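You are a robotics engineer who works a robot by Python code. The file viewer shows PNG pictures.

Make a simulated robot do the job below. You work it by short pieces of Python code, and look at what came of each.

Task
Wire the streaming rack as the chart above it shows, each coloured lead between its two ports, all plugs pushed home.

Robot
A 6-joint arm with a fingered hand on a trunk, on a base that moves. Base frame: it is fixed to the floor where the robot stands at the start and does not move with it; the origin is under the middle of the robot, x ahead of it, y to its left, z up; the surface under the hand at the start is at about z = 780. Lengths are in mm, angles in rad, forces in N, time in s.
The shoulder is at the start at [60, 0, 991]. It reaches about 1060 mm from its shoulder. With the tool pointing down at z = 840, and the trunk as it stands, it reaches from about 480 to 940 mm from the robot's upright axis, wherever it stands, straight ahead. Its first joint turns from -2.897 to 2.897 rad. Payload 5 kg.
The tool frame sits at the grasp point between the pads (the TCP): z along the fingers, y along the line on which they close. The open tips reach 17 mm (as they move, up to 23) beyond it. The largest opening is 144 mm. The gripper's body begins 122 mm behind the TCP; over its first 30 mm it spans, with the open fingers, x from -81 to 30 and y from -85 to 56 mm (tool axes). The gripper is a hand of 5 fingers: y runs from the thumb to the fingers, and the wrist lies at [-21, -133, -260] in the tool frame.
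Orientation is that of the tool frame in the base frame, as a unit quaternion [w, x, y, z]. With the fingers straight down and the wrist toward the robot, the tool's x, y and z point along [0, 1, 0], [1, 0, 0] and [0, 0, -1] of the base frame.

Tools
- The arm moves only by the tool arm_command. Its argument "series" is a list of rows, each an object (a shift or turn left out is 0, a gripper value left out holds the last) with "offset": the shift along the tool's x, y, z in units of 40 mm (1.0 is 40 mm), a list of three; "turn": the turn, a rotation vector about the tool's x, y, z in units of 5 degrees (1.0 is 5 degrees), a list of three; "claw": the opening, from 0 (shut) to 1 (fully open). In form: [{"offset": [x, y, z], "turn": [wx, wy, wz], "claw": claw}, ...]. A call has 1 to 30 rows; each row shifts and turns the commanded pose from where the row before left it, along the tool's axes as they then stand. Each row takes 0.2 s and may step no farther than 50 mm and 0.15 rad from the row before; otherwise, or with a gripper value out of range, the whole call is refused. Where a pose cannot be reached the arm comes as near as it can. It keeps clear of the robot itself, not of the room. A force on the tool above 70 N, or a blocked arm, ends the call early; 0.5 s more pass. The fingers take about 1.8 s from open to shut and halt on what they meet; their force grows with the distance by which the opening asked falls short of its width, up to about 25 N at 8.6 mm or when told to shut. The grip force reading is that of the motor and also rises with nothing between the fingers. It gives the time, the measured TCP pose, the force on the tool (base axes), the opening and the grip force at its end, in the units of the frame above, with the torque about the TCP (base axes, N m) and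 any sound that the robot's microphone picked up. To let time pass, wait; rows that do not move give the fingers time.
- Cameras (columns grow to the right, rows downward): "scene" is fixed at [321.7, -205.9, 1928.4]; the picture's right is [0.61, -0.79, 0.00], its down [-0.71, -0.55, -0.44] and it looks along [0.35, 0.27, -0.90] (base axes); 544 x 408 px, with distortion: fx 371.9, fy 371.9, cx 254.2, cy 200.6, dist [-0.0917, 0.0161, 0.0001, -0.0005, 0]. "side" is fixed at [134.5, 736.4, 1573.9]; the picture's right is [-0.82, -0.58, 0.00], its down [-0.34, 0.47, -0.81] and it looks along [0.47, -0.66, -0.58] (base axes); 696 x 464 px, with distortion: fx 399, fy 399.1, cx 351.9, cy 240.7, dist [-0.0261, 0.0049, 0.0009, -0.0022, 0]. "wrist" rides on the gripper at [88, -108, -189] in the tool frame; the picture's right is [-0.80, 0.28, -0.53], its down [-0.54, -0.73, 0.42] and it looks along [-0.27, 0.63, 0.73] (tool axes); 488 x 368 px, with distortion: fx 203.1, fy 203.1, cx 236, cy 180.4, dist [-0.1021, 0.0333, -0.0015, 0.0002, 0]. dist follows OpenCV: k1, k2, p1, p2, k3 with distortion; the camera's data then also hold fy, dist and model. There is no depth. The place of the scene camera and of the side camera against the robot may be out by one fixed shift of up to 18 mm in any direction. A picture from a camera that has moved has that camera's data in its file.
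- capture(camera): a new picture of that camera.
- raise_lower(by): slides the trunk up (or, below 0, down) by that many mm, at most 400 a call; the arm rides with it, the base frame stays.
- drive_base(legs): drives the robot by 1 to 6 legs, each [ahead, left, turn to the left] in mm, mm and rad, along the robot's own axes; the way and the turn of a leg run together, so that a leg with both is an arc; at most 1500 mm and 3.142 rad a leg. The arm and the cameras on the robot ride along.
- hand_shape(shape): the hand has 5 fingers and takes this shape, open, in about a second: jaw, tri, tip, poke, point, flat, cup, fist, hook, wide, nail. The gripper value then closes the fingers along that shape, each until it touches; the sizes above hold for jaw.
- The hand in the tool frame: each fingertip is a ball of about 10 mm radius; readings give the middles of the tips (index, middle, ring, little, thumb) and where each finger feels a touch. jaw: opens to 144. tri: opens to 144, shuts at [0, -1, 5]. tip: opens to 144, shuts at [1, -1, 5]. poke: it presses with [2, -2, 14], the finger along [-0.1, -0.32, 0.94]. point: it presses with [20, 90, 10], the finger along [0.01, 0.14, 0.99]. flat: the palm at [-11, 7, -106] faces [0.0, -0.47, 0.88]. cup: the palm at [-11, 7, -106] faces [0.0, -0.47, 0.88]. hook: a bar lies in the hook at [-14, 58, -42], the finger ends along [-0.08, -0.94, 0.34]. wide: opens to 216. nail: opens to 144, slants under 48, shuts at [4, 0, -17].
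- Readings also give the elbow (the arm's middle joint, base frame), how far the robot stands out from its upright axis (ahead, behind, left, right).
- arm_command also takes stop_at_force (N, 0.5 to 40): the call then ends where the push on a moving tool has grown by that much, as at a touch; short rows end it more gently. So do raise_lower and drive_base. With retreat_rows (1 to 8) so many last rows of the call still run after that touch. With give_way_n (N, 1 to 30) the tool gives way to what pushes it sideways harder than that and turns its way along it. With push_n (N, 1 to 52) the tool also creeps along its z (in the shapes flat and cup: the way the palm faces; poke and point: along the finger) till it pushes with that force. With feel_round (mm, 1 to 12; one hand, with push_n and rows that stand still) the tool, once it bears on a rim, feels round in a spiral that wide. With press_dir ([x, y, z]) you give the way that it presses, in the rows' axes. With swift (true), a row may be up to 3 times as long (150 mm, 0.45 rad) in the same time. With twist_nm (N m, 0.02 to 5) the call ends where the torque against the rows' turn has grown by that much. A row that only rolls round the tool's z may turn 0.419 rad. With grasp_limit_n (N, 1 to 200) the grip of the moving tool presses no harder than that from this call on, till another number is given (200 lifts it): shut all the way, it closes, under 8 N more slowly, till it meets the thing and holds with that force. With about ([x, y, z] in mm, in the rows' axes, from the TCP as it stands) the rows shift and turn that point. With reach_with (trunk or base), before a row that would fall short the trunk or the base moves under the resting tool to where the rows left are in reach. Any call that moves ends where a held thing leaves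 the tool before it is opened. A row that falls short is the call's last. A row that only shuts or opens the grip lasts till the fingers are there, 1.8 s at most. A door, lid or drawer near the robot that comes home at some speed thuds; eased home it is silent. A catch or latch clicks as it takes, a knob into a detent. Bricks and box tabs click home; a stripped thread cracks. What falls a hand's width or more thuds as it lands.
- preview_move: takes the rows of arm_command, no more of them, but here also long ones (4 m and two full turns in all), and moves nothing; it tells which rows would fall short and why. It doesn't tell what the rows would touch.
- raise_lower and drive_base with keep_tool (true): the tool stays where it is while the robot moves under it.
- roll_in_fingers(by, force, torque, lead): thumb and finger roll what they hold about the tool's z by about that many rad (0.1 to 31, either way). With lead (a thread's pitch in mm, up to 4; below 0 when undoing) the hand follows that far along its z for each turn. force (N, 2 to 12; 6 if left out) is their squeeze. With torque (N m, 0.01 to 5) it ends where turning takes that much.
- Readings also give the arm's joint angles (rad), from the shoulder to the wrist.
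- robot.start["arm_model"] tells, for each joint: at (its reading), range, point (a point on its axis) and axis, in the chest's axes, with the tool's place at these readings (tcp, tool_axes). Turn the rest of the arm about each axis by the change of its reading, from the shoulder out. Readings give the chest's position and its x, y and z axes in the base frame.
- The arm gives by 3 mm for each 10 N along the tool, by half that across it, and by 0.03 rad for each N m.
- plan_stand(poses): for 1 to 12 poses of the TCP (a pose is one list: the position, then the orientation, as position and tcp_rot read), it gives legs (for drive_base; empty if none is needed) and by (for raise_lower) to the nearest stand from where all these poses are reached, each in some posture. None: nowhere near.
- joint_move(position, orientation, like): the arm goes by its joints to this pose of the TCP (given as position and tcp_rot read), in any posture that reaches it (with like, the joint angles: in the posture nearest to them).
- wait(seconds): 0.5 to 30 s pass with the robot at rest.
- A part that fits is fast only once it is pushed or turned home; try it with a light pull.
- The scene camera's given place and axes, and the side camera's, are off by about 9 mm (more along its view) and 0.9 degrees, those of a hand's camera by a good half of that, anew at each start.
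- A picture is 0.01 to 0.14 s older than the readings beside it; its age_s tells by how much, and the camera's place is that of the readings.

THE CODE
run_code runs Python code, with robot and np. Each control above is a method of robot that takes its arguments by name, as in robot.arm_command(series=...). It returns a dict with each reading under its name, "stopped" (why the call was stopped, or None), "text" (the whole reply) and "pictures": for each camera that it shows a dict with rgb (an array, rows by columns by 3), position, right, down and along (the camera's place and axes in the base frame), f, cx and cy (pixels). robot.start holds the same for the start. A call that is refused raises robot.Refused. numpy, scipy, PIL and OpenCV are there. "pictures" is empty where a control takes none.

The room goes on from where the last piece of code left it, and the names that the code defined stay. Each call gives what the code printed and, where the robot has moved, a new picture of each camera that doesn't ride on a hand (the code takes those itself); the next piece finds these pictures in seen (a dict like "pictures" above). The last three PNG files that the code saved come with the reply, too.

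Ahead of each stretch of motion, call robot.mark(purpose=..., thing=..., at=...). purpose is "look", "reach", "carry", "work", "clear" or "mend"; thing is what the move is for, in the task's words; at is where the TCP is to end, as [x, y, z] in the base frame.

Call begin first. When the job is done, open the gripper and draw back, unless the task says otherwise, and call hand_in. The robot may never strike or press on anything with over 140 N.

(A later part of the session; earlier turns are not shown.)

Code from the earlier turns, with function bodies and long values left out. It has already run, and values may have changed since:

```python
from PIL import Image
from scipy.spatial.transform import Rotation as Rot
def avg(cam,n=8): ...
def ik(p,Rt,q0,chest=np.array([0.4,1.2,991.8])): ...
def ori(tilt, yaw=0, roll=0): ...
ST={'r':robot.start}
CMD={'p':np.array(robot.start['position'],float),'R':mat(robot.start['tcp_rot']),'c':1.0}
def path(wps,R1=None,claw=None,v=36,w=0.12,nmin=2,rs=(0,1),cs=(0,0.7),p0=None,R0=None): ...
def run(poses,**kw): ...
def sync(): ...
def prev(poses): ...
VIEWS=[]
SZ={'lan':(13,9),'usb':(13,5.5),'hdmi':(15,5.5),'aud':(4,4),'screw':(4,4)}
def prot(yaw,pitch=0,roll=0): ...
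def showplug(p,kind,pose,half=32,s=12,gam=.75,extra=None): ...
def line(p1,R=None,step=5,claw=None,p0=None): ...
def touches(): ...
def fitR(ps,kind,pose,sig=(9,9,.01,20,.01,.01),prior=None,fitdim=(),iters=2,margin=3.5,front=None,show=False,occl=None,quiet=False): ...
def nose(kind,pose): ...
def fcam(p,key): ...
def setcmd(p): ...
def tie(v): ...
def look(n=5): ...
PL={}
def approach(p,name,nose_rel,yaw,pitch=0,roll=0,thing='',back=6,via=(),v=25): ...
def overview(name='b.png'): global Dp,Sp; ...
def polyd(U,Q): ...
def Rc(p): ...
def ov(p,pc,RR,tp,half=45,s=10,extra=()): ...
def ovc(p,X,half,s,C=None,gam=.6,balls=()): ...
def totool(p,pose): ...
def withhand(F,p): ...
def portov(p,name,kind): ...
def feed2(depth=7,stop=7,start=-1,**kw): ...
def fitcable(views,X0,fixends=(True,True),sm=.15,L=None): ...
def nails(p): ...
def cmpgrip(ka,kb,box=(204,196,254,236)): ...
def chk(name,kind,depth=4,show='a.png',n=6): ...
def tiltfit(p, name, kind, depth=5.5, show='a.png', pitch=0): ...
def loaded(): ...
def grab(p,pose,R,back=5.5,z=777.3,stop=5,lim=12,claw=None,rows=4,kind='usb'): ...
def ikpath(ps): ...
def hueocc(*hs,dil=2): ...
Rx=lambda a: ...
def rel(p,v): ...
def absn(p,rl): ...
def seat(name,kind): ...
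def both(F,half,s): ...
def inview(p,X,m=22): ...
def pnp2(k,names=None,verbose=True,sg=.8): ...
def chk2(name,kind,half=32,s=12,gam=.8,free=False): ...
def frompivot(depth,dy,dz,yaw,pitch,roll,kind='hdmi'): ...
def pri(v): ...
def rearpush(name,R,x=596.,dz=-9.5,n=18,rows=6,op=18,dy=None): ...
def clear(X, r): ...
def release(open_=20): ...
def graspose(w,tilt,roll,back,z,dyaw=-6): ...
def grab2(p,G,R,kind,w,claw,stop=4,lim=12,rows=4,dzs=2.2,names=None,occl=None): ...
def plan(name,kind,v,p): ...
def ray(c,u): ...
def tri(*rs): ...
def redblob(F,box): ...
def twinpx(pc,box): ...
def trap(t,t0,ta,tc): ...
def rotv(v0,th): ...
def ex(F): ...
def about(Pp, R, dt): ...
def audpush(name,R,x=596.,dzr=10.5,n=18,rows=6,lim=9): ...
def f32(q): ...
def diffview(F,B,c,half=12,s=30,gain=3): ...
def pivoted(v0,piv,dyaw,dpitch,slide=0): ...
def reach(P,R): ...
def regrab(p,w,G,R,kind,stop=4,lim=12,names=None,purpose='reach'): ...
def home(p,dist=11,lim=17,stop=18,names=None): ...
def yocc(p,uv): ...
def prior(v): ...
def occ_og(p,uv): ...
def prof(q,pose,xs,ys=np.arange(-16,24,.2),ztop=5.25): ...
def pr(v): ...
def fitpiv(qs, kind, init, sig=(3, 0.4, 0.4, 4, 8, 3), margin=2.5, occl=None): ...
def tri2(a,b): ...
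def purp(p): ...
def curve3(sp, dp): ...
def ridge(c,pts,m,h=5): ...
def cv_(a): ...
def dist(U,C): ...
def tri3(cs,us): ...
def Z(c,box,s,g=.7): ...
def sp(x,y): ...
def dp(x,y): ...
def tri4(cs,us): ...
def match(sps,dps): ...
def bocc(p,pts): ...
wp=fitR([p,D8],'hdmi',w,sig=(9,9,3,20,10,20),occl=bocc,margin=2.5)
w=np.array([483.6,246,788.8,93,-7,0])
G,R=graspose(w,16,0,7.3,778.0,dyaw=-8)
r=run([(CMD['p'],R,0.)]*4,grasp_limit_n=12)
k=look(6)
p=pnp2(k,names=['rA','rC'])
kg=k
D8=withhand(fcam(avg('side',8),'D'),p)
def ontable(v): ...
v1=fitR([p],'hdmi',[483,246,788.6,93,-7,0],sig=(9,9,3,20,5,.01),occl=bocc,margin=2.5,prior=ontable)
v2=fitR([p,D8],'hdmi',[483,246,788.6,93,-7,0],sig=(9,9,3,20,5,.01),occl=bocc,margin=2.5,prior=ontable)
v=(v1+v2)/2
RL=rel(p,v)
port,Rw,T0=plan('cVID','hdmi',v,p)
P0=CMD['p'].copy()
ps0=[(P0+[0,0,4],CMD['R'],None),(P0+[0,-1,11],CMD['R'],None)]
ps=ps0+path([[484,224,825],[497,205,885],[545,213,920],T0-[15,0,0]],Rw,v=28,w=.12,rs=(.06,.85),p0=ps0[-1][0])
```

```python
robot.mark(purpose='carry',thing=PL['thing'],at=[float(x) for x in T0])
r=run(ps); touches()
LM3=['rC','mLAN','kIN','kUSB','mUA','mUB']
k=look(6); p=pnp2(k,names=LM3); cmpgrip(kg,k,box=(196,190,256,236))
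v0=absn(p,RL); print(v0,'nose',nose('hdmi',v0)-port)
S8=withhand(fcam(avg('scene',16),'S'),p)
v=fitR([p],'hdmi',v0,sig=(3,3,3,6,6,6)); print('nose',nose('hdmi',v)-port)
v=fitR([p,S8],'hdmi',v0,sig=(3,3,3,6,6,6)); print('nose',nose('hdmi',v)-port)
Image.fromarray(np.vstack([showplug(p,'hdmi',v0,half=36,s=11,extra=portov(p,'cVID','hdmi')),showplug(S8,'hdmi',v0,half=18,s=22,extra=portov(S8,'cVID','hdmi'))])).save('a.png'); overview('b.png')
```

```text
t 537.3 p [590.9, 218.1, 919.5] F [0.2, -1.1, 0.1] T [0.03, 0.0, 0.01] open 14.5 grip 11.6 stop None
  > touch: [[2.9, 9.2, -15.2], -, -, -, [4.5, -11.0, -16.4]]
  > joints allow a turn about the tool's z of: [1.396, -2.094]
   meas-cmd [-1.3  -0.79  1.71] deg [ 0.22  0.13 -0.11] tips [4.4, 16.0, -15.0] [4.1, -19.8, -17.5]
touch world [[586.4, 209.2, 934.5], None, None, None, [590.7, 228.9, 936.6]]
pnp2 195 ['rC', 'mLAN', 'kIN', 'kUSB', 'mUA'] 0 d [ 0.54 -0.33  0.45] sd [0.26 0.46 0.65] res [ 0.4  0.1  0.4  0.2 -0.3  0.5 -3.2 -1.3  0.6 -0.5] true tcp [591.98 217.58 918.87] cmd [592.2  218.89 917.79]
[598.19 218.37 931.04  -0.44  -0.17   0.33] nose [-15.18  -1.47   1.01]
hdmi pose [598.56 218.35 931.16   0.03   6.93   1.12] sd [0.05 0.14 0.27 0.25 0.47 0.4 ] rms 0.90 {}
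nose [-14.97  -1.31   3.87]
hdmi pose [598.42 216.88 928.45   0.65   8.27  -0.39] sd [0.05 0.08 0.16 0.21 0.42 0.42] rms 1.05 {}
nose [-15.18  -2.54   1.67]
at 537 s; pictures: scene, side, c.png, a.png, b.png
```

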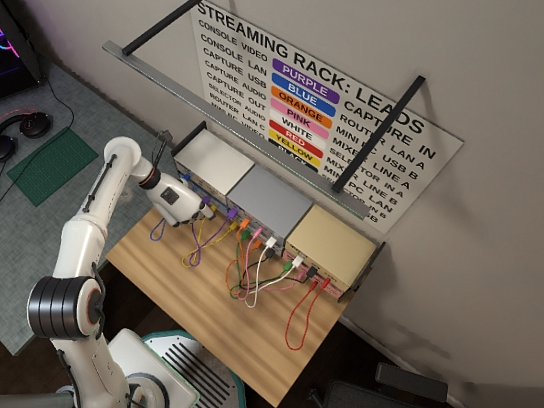

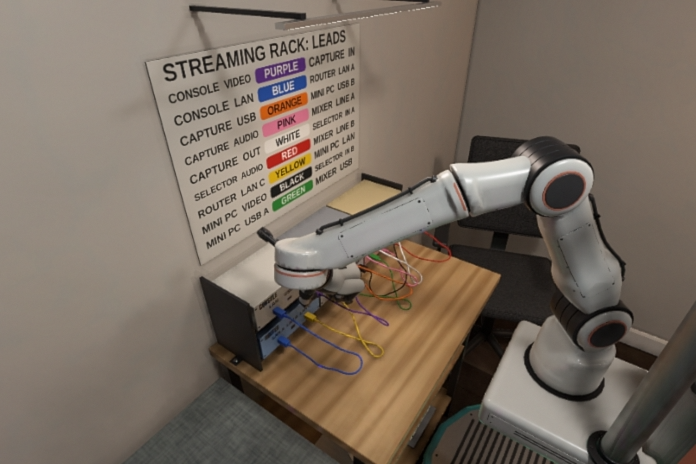

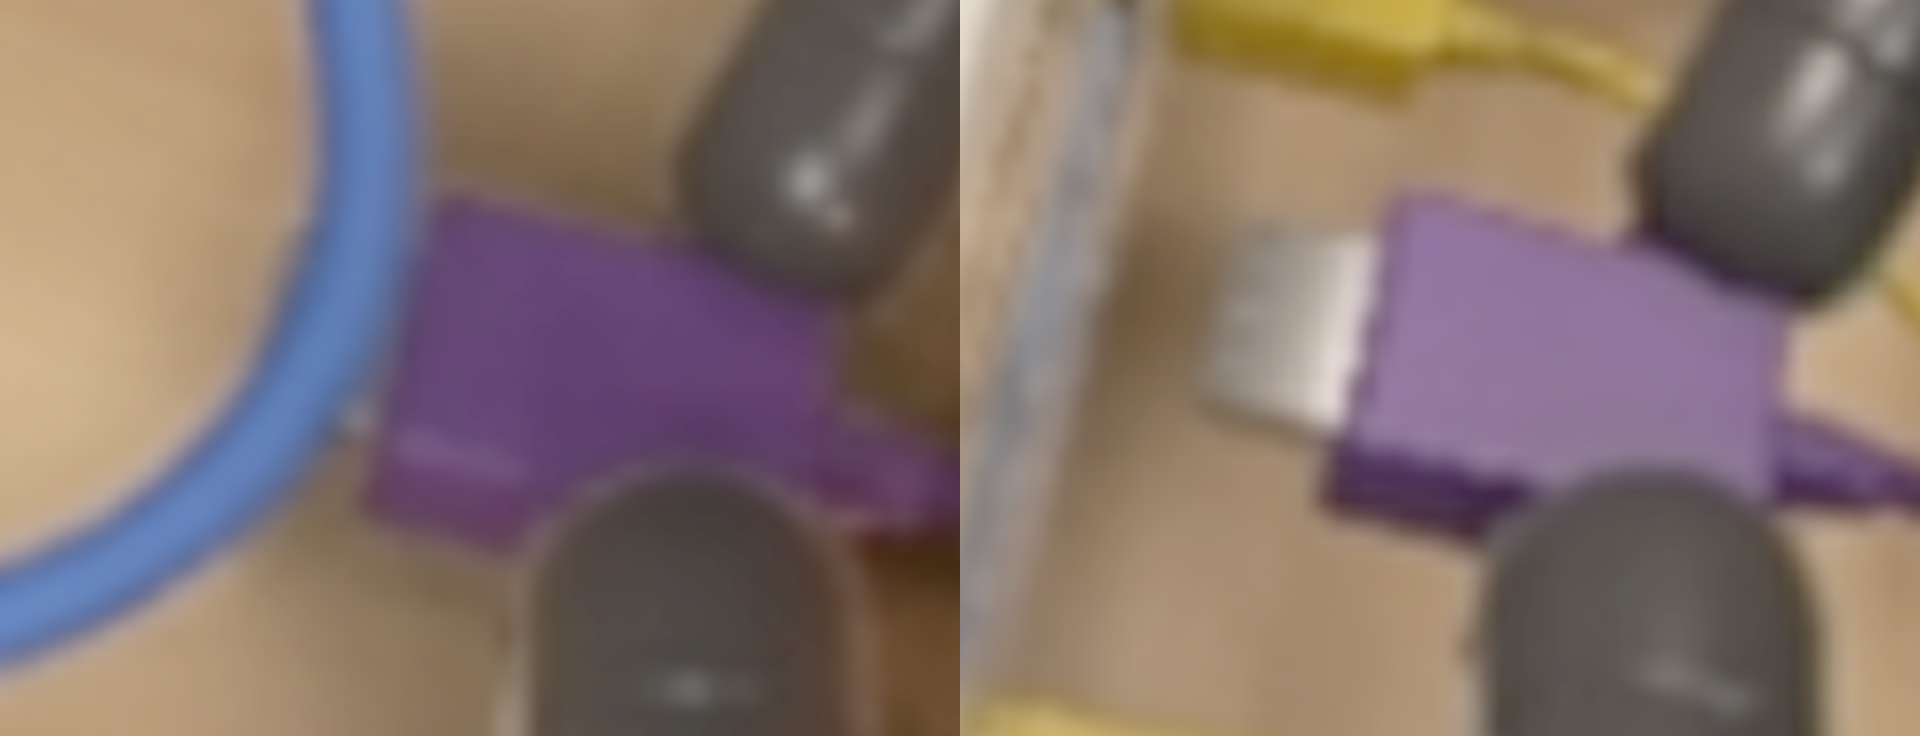

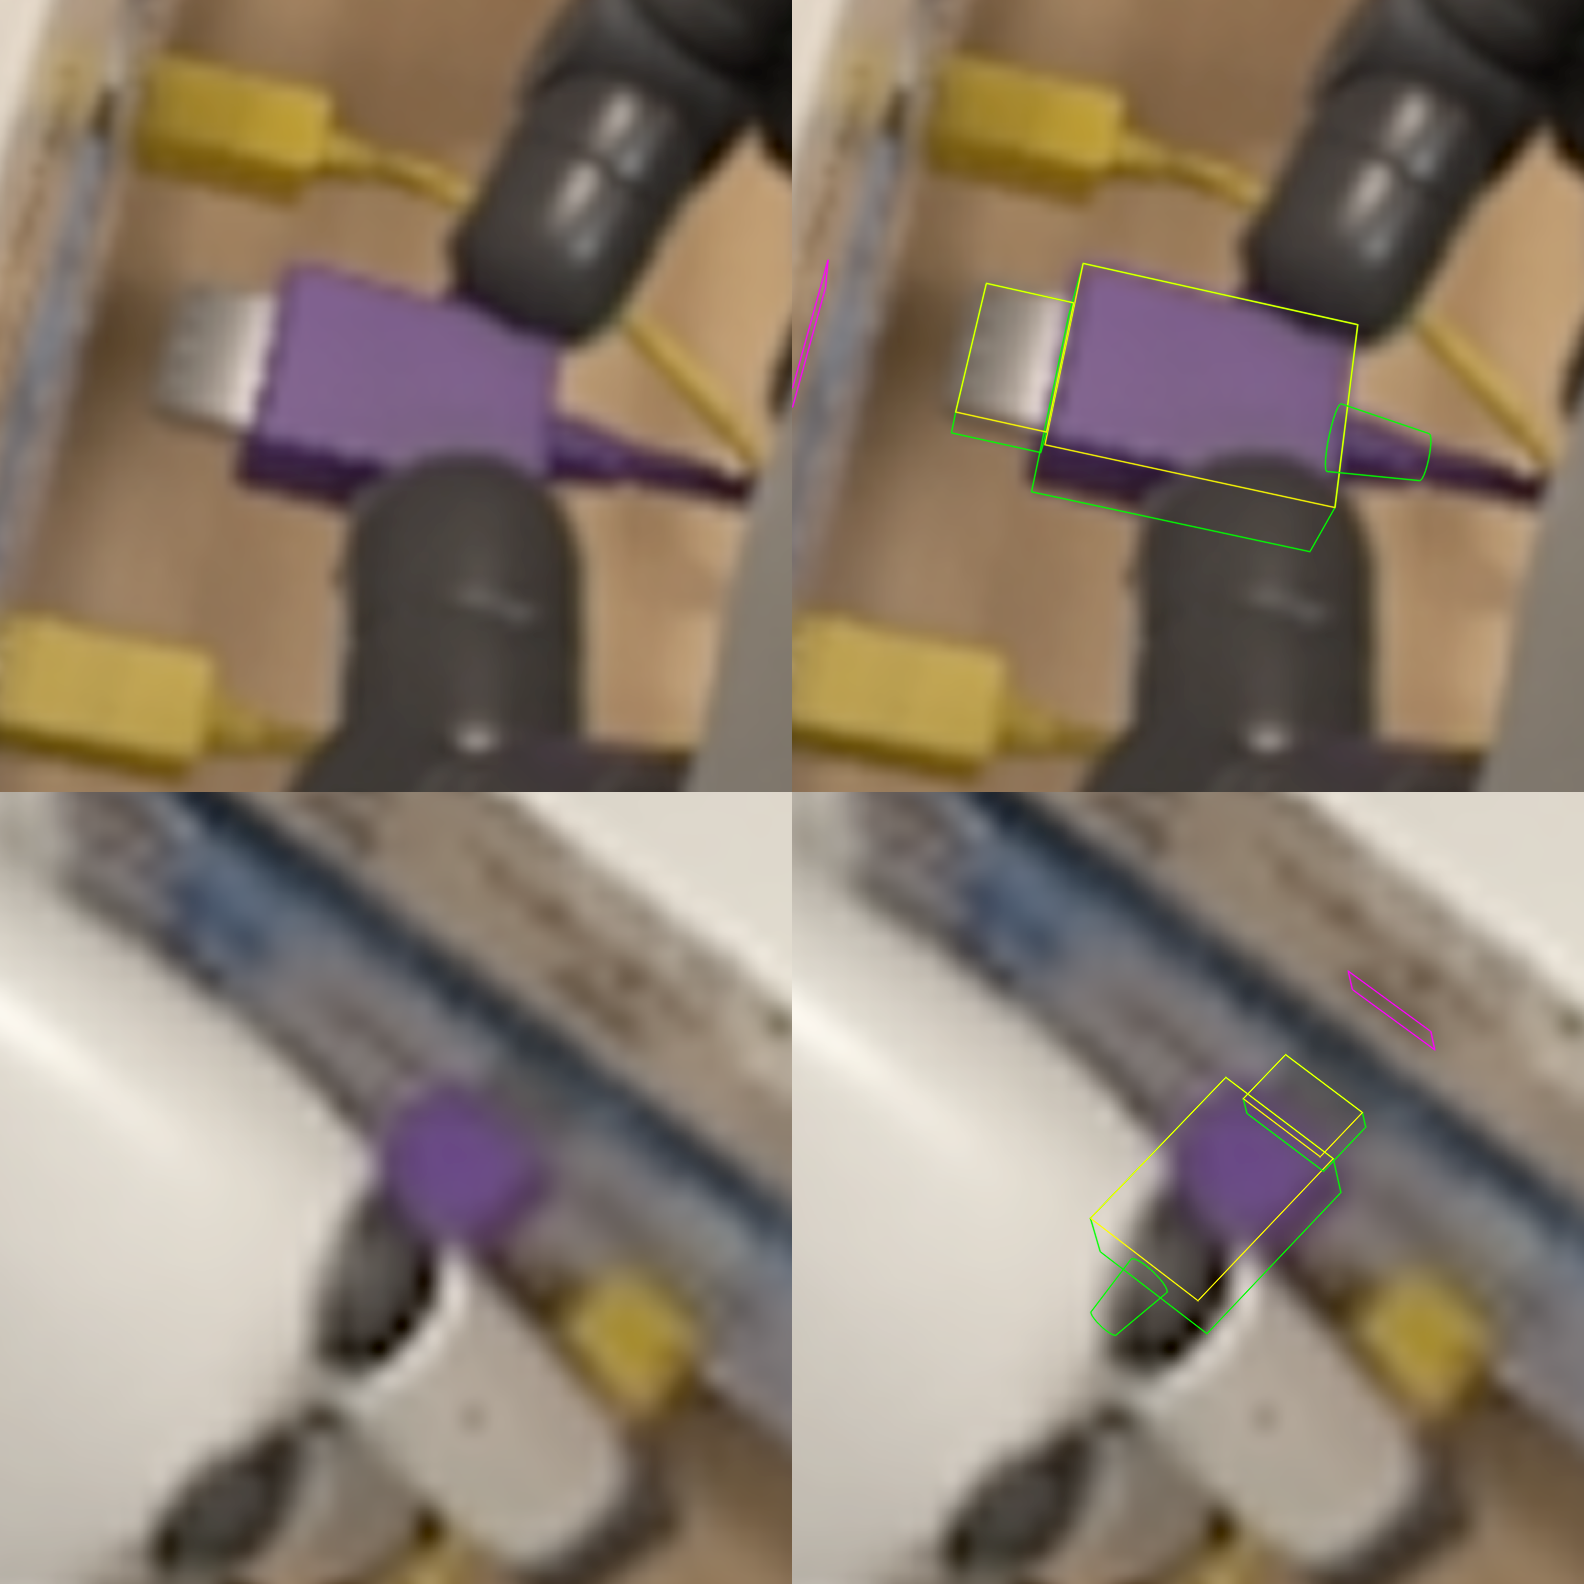

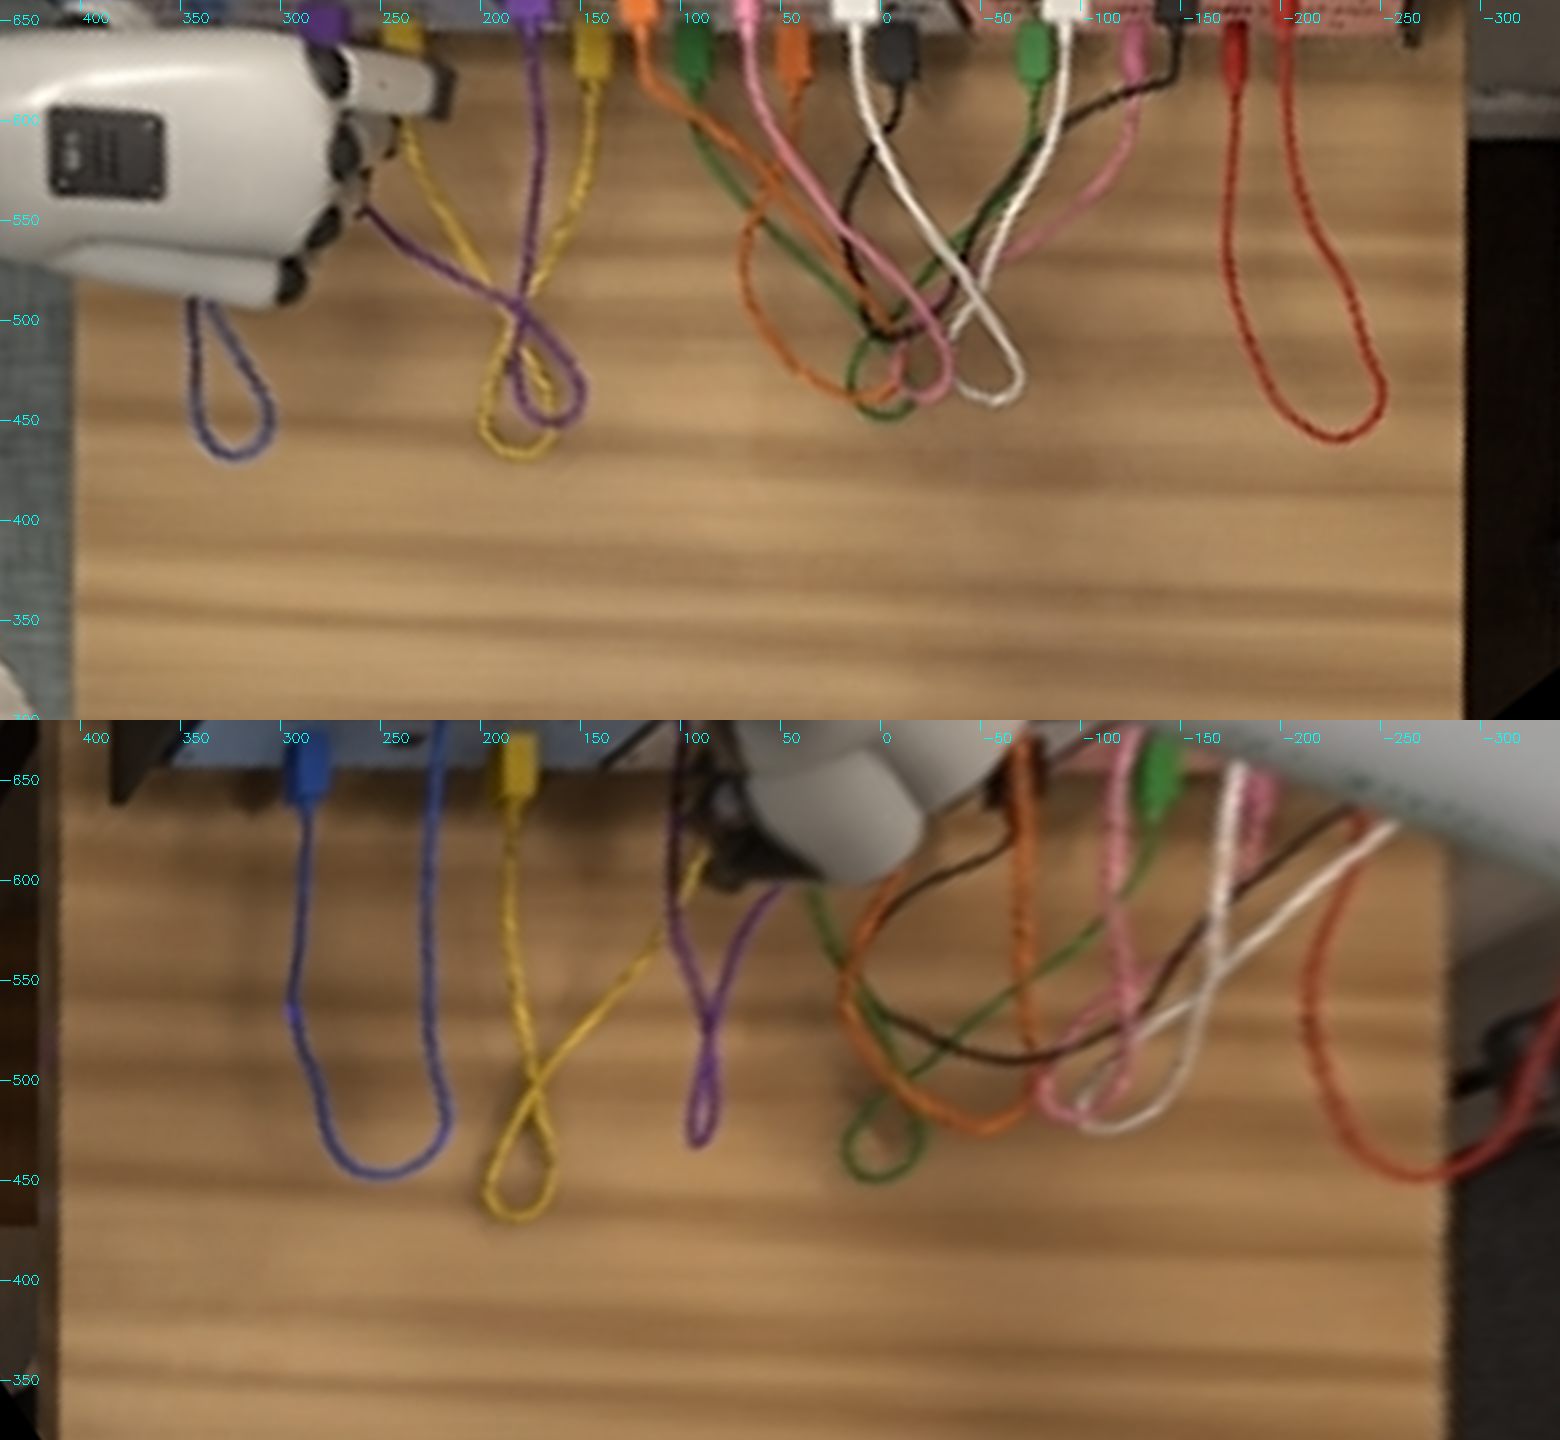

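```python
nr=nose('hdmi',v0)-p['tcp']; print(nr)
approach(p,'cVID',nr+[0.2,0.1,0.5],-0.3,0.8,0.3,thing=PL['thing'],back=3.5,v=8)
k=look(8); p=pnp2(k,names=LM3); v0=absn(p,RL); print(v0,'nose',nose('hdmi',v0)-port); cmpgrip(kg,k,box=(196,190,256,236))
S8=withhand(fcam(avg('scene',16),'S'),p)
v=fitR([p],'hdmi',v0,sig=(3,3,3,6,6,6)); print('nose',nose('hdmi',v)-port)
Image.fromarray(np.vstack([showplug(p,'hdmi',v0,half=36,s=11,extra=portov(p,'cVID','hdmi')),showplug(S8,'hdmi',v0,half=18,s=22,extra=portov(S8,'cVID','hdmi'))])).save('a.png')
```

```text
[28.4   0.63 12.1 ]
t 538.0 p [602.1, 219.2, 918.2] F [0.7, 0.1, -0.1] T [-0.04, 0.0, -0.04] open 14.5 grip 11.8 stop None
  > touch: [[3.0, 9.1, -15.0], -, -, -, [3.7, -11.3, -17.2]]
  > joints allow a turn about the tool's z of: [1.396, -2.269]
   meas-cmd [-1.19  0.33  0.43] deg [-0.21 -0.22 -0.05] tips [4.4, 16.0, -15.0] [4.1, -19.8, -17.5]
off [-4.69  0.33  0.43]
pnp2 196 ['rC', 'mLAN', 'kIN', 'kUSB', 'mUA'] 0 d [-0.15 -0.18  0.98] sd [0.36 0.56 0.71] res [ 4.6  0.7  2.3  0.4 -1.9 -0.3 -0.7 -0.8 -0.  -0.5] true tcp [602.78 219.44 917.54] cmd [603.29 218.87 917.77]
[609.08 220.33 929.65  -0.53  -0.6   -0.15] nose [-4.29  0.45 -0.55]
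hdmi pose [609.44 220.65 930.32   0.26   6.17   2.34] sd [0.05 0.16 0.29 0.26 0.46 0.42] rms 0.88 {}
nose [-4.05  1.08  2.74]
at 538 s; pictures: scene, side, c.png, a.png
```

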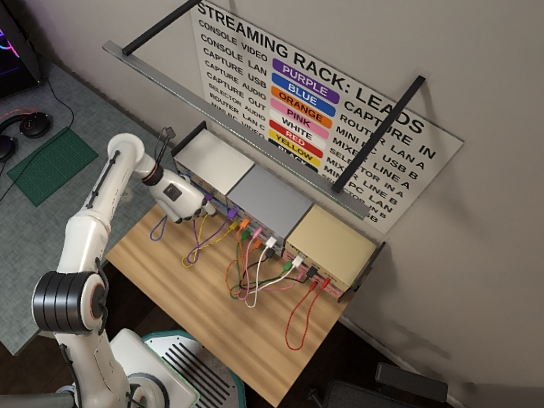

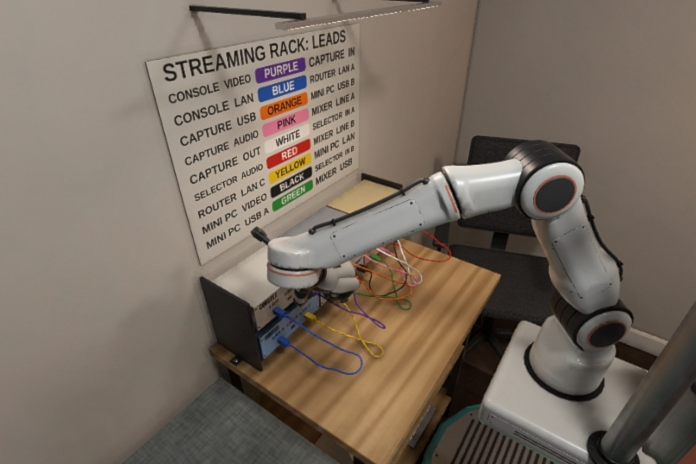

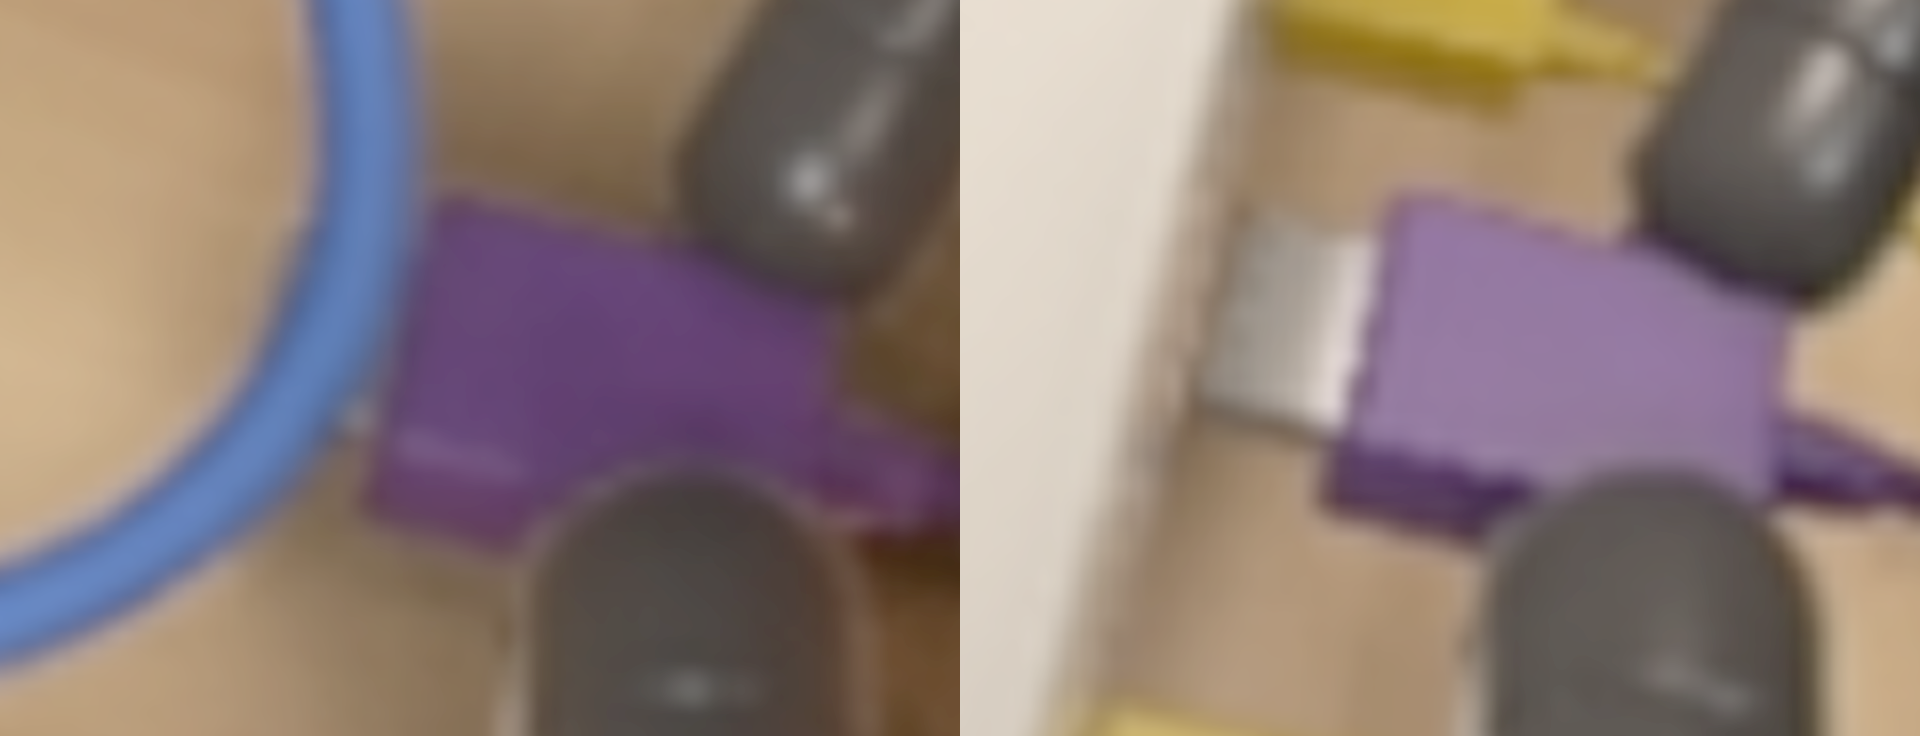

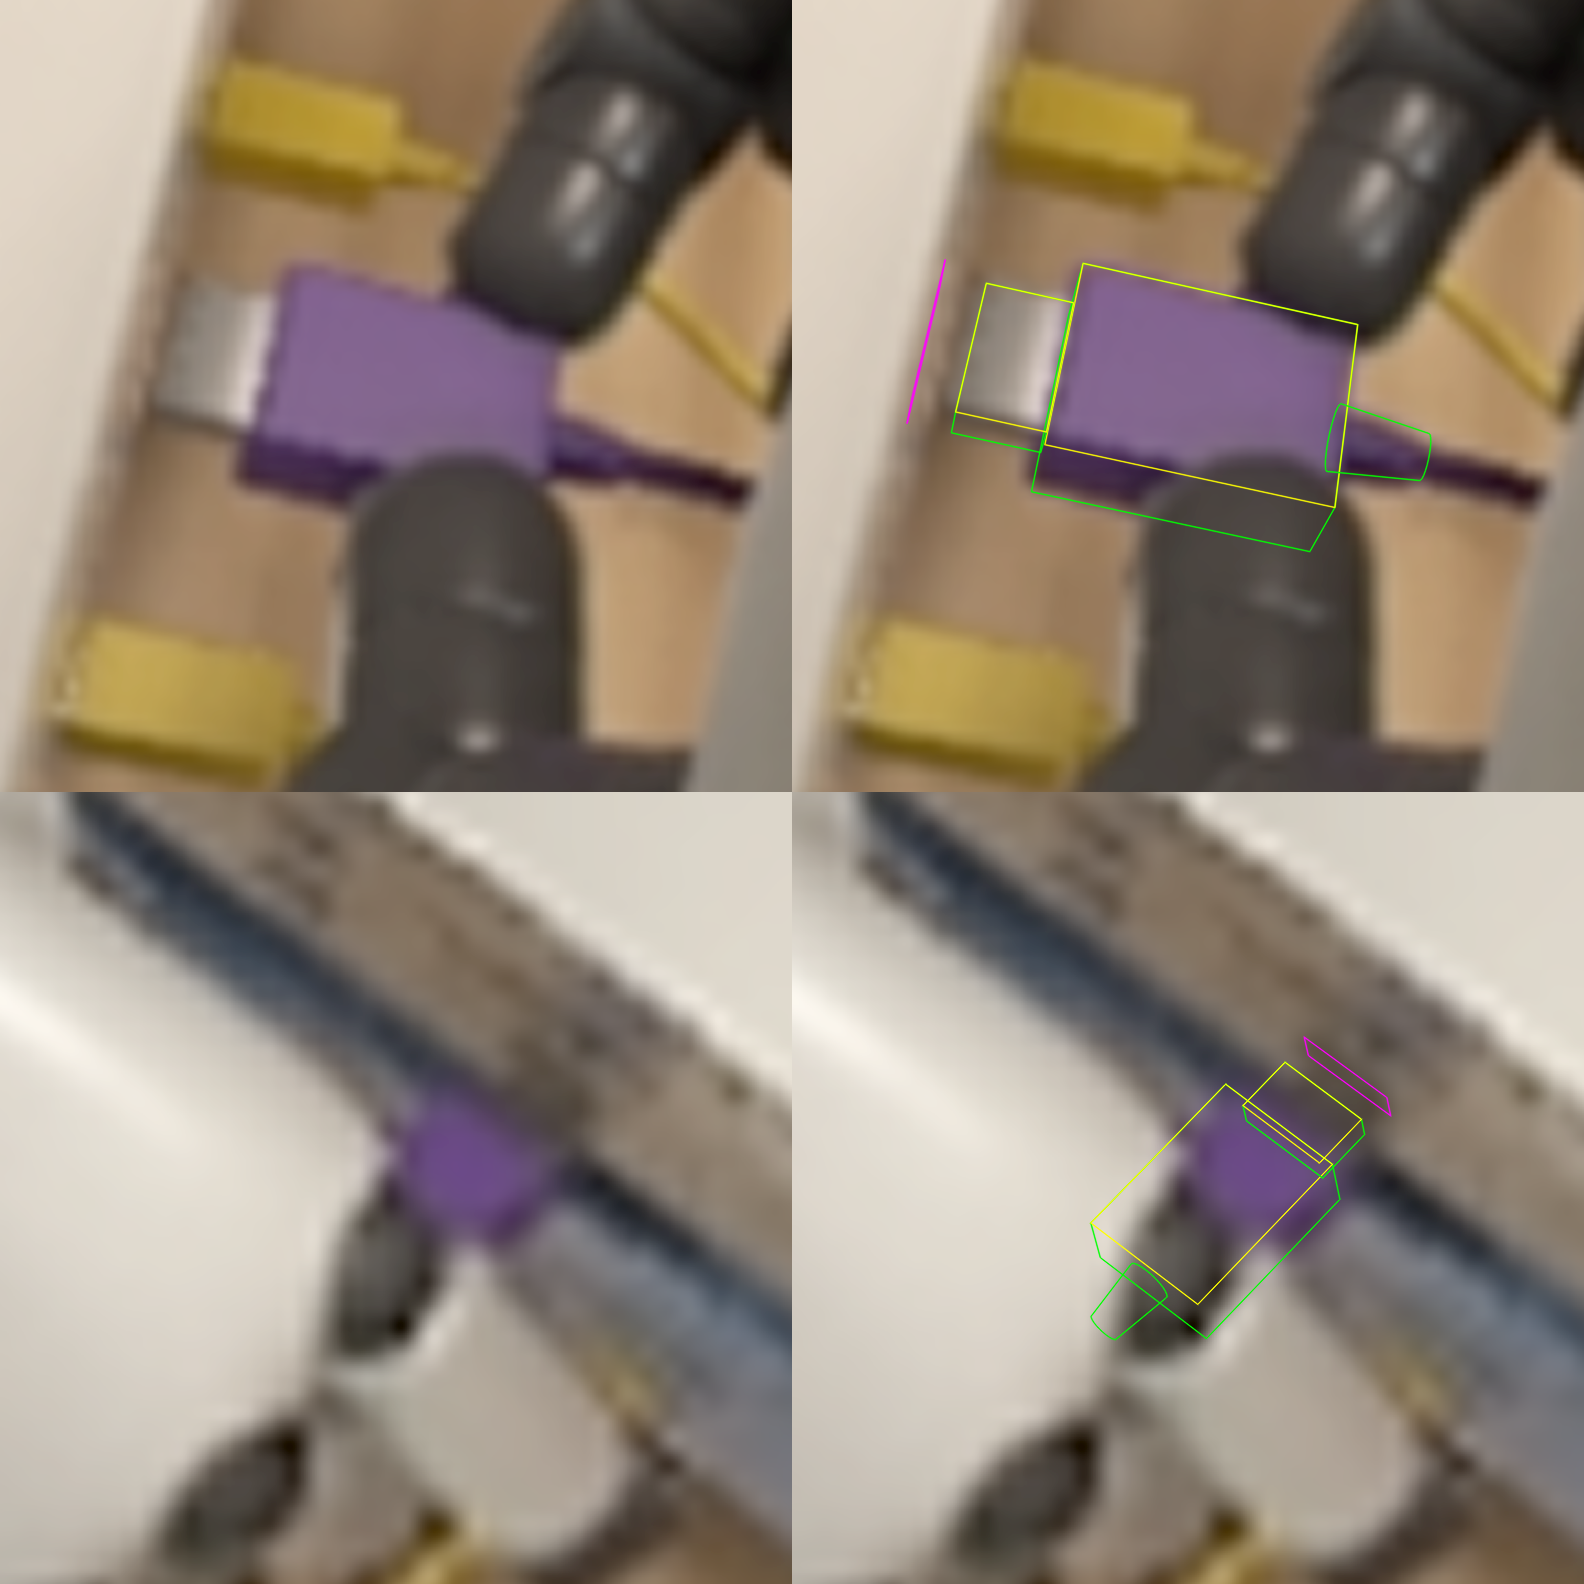

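```python
PL['T0']=PL['T0']+[0.4,-0.2,0.2]
r=feed2(5,5,start=-1)
k=look(8); p=pnp2(k,names=LM3); v0=absn(p,RL); print(v0,'nose',nose('hdmi',v0)-port); cmpgrip(k-1,k,box=(196,190,256,236))
v=fitR([p],'hdmi',v0,sig=(3,3,3,6,6,6)); print('nose',nose('hdmi',v)-port)
Image.fromarray(showplug(p,'hdmi',v0,half=36,s=11,extra=portov(p,'cVID','hdmi'))).save('a.png')
```

```text
t 539.6 p [607.3, 219.7, 917.7] F [-2.8, 1.5, 0.4] T [-0.03, -0.02, 0.04] open 14.6 grip 12.0 stop stopped in row 4: the force on the tool changed by as much as was asked; the commanded pose now lies on the row's line, as far along as the tool got
  > touch: [[2.9, 8.9, -15.4], -, -, -, [3.7, -10.4, -17.5]]
  > joints allow a turn about the tool's z of: [1.396, -2.094]
  > stopped in row 4: the force on the tool changed by as much as was asked; the commanded pose now lies on the row's line, as far along as the tool got
   meas-cmd [-4.89  1.03 -0.27] deg [-0.12 -0.45 -0.03] tips [4.4, 16.0, -15.0] [2.8, -18.6, -18.2]
touch world [[602.9, 211.2, 932.9], None, None, None, [606.0, 230.2, 935.5]]
depth [ 0.11  1.03 -0.27]
pnp2 197 ['rC', 'mLAN', 'kIN', 'kUSB', 'mUA'] 0 d [0.89 0.54 0.25] sd [0.31 0.54 0.6 ] res [ 0.8  0.8 -0.2  0.5 -2.4 -0.2  0.8 -0.5 -0.7 -0.4] true tcp [606.94 218.77 917.06] cmd [612.19 218.67 917.97]
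[613.23 219.66 929.18  -0.37  -0.57  -0.11] nose [-0.13 -0.15 -1.01]
hdmi pose [613.12 221.   931.7   -2.6   -1.08   4.52] sd [0.04 0.13 0.25 0.17 0.19 0.44] rms 1.22 {}
nose [-0.27  0.32  1.31]
at 540 s; pictures: scene, side, c.png, a.png
```

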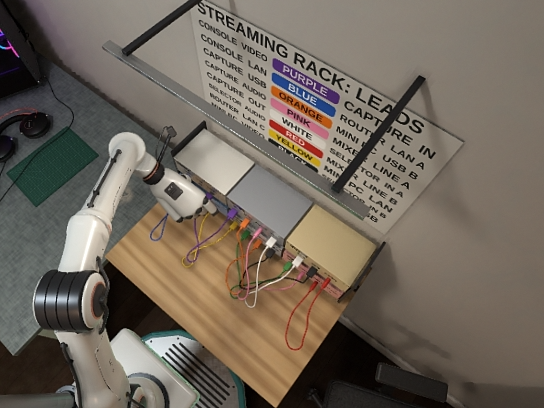

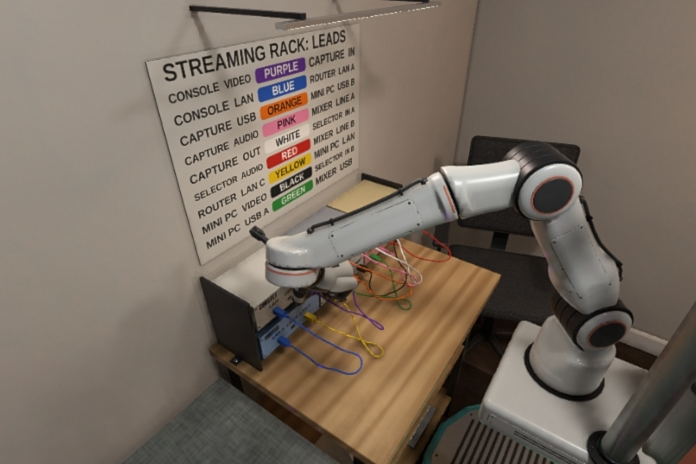

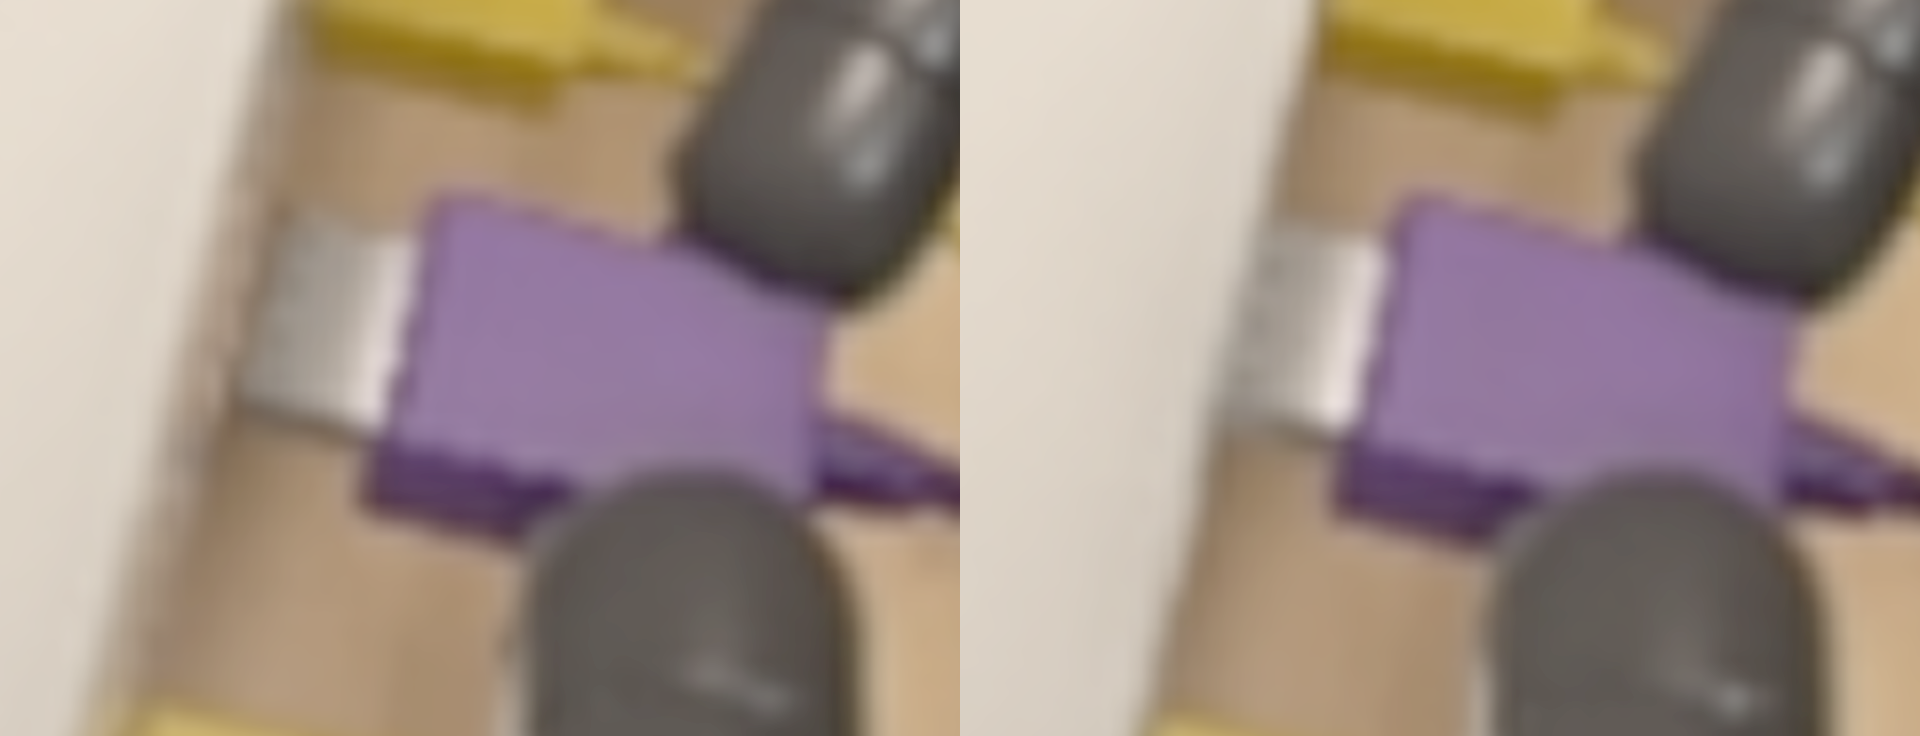

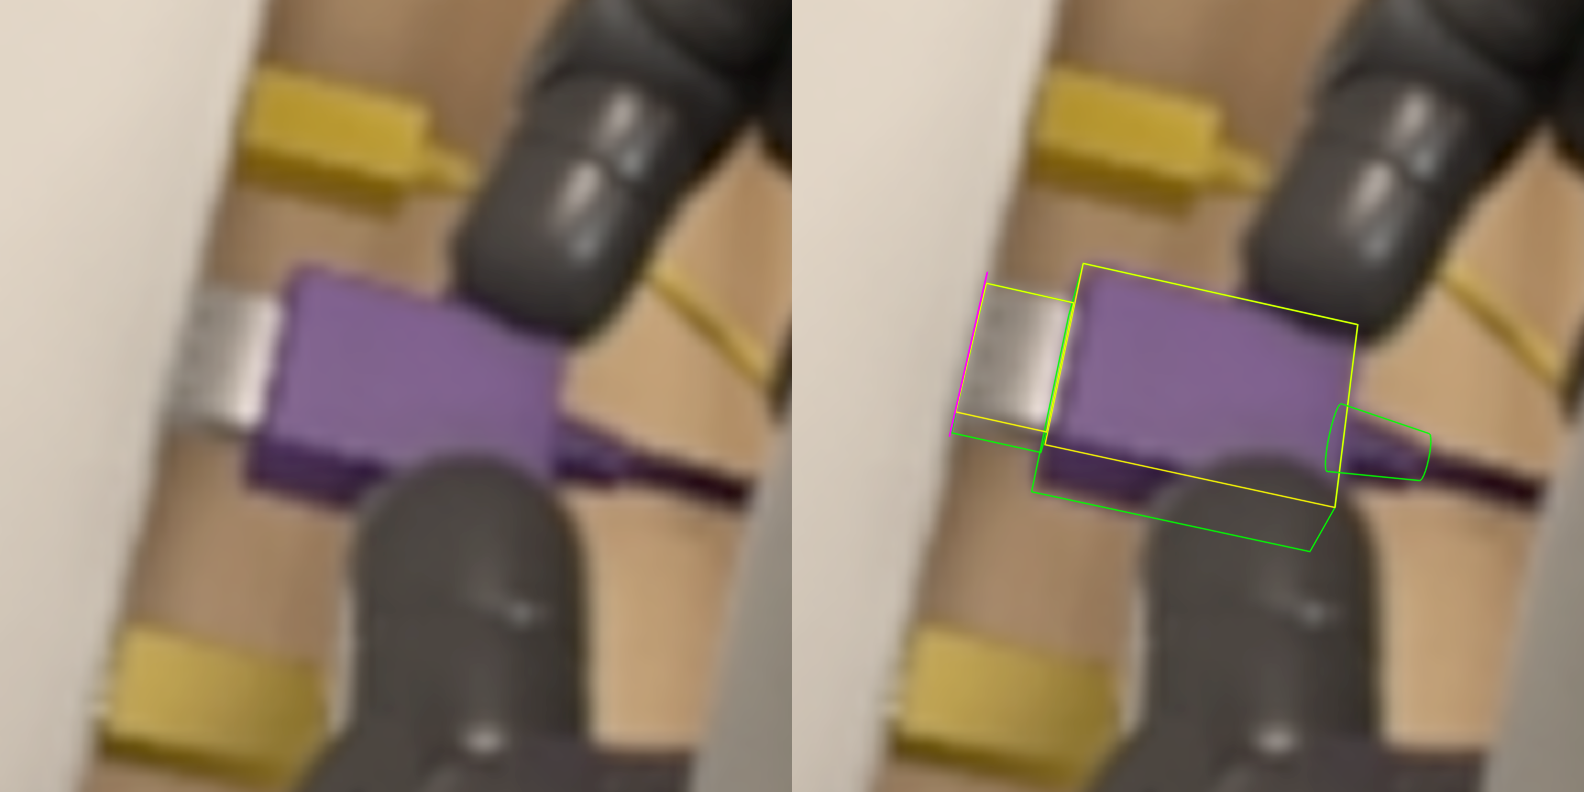

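```python
S8=withhand(fcam(avg('scene',40),'S'),p); D8=withhand(fcam(avg('side',40),'D'),p)
s1=seat('kIN','hdmi'); s1[0]-=.4
Image.fromarray(np.vstack([showplug(S8,'hdmi',v0,half=14,s=28,extra=portov(S8,'cVID','hdmi')),showplug(S8,'hdmi',s1,half=14,s=28,extra=portov(S8,'kIN','hdmi'))])).save('a.png')
Image.fromarray(np.vstack([showplug(D8,'hdmi',v0,half=18,s=22,gam=.55,extra=portov(D8,'cVID','hdmi')),showplug(D8,'hdmi',seat('cLAN','lan'),half=18,s=22,extra=portov(D8,'cUSB','usb'))])).save('b.png')
print(SZ, [ (i,VIEWS[i]['tcp'].round(1).tolist()) for i in range(166,176)])
```

```text
{'lan': (13, 9), 'usb': (13, 5.5), 'hdmi': (15, 5.5), 'aud': (4, 4), 'screw': (4, 4)} [(166, [515.6, 375.4, 803.3]), (167, [517.9, 381.0, 780.1]), (168, [521.6, 382.4, 779.0]), (169, [589.4, 128.0, 921.4]), (170, [600.3, 129.5, 922.6]), (171, [607.6, 128.7, 923.4]), (172, [616.2, 128.9, 923.7]), (173, [606.5, 128.1, 921.6]), (174, [602.6, 127.5, 917.7]), (175, [607.1, 126.6, 920.3])]
at 540 s; pictures: a.png, b.png
```

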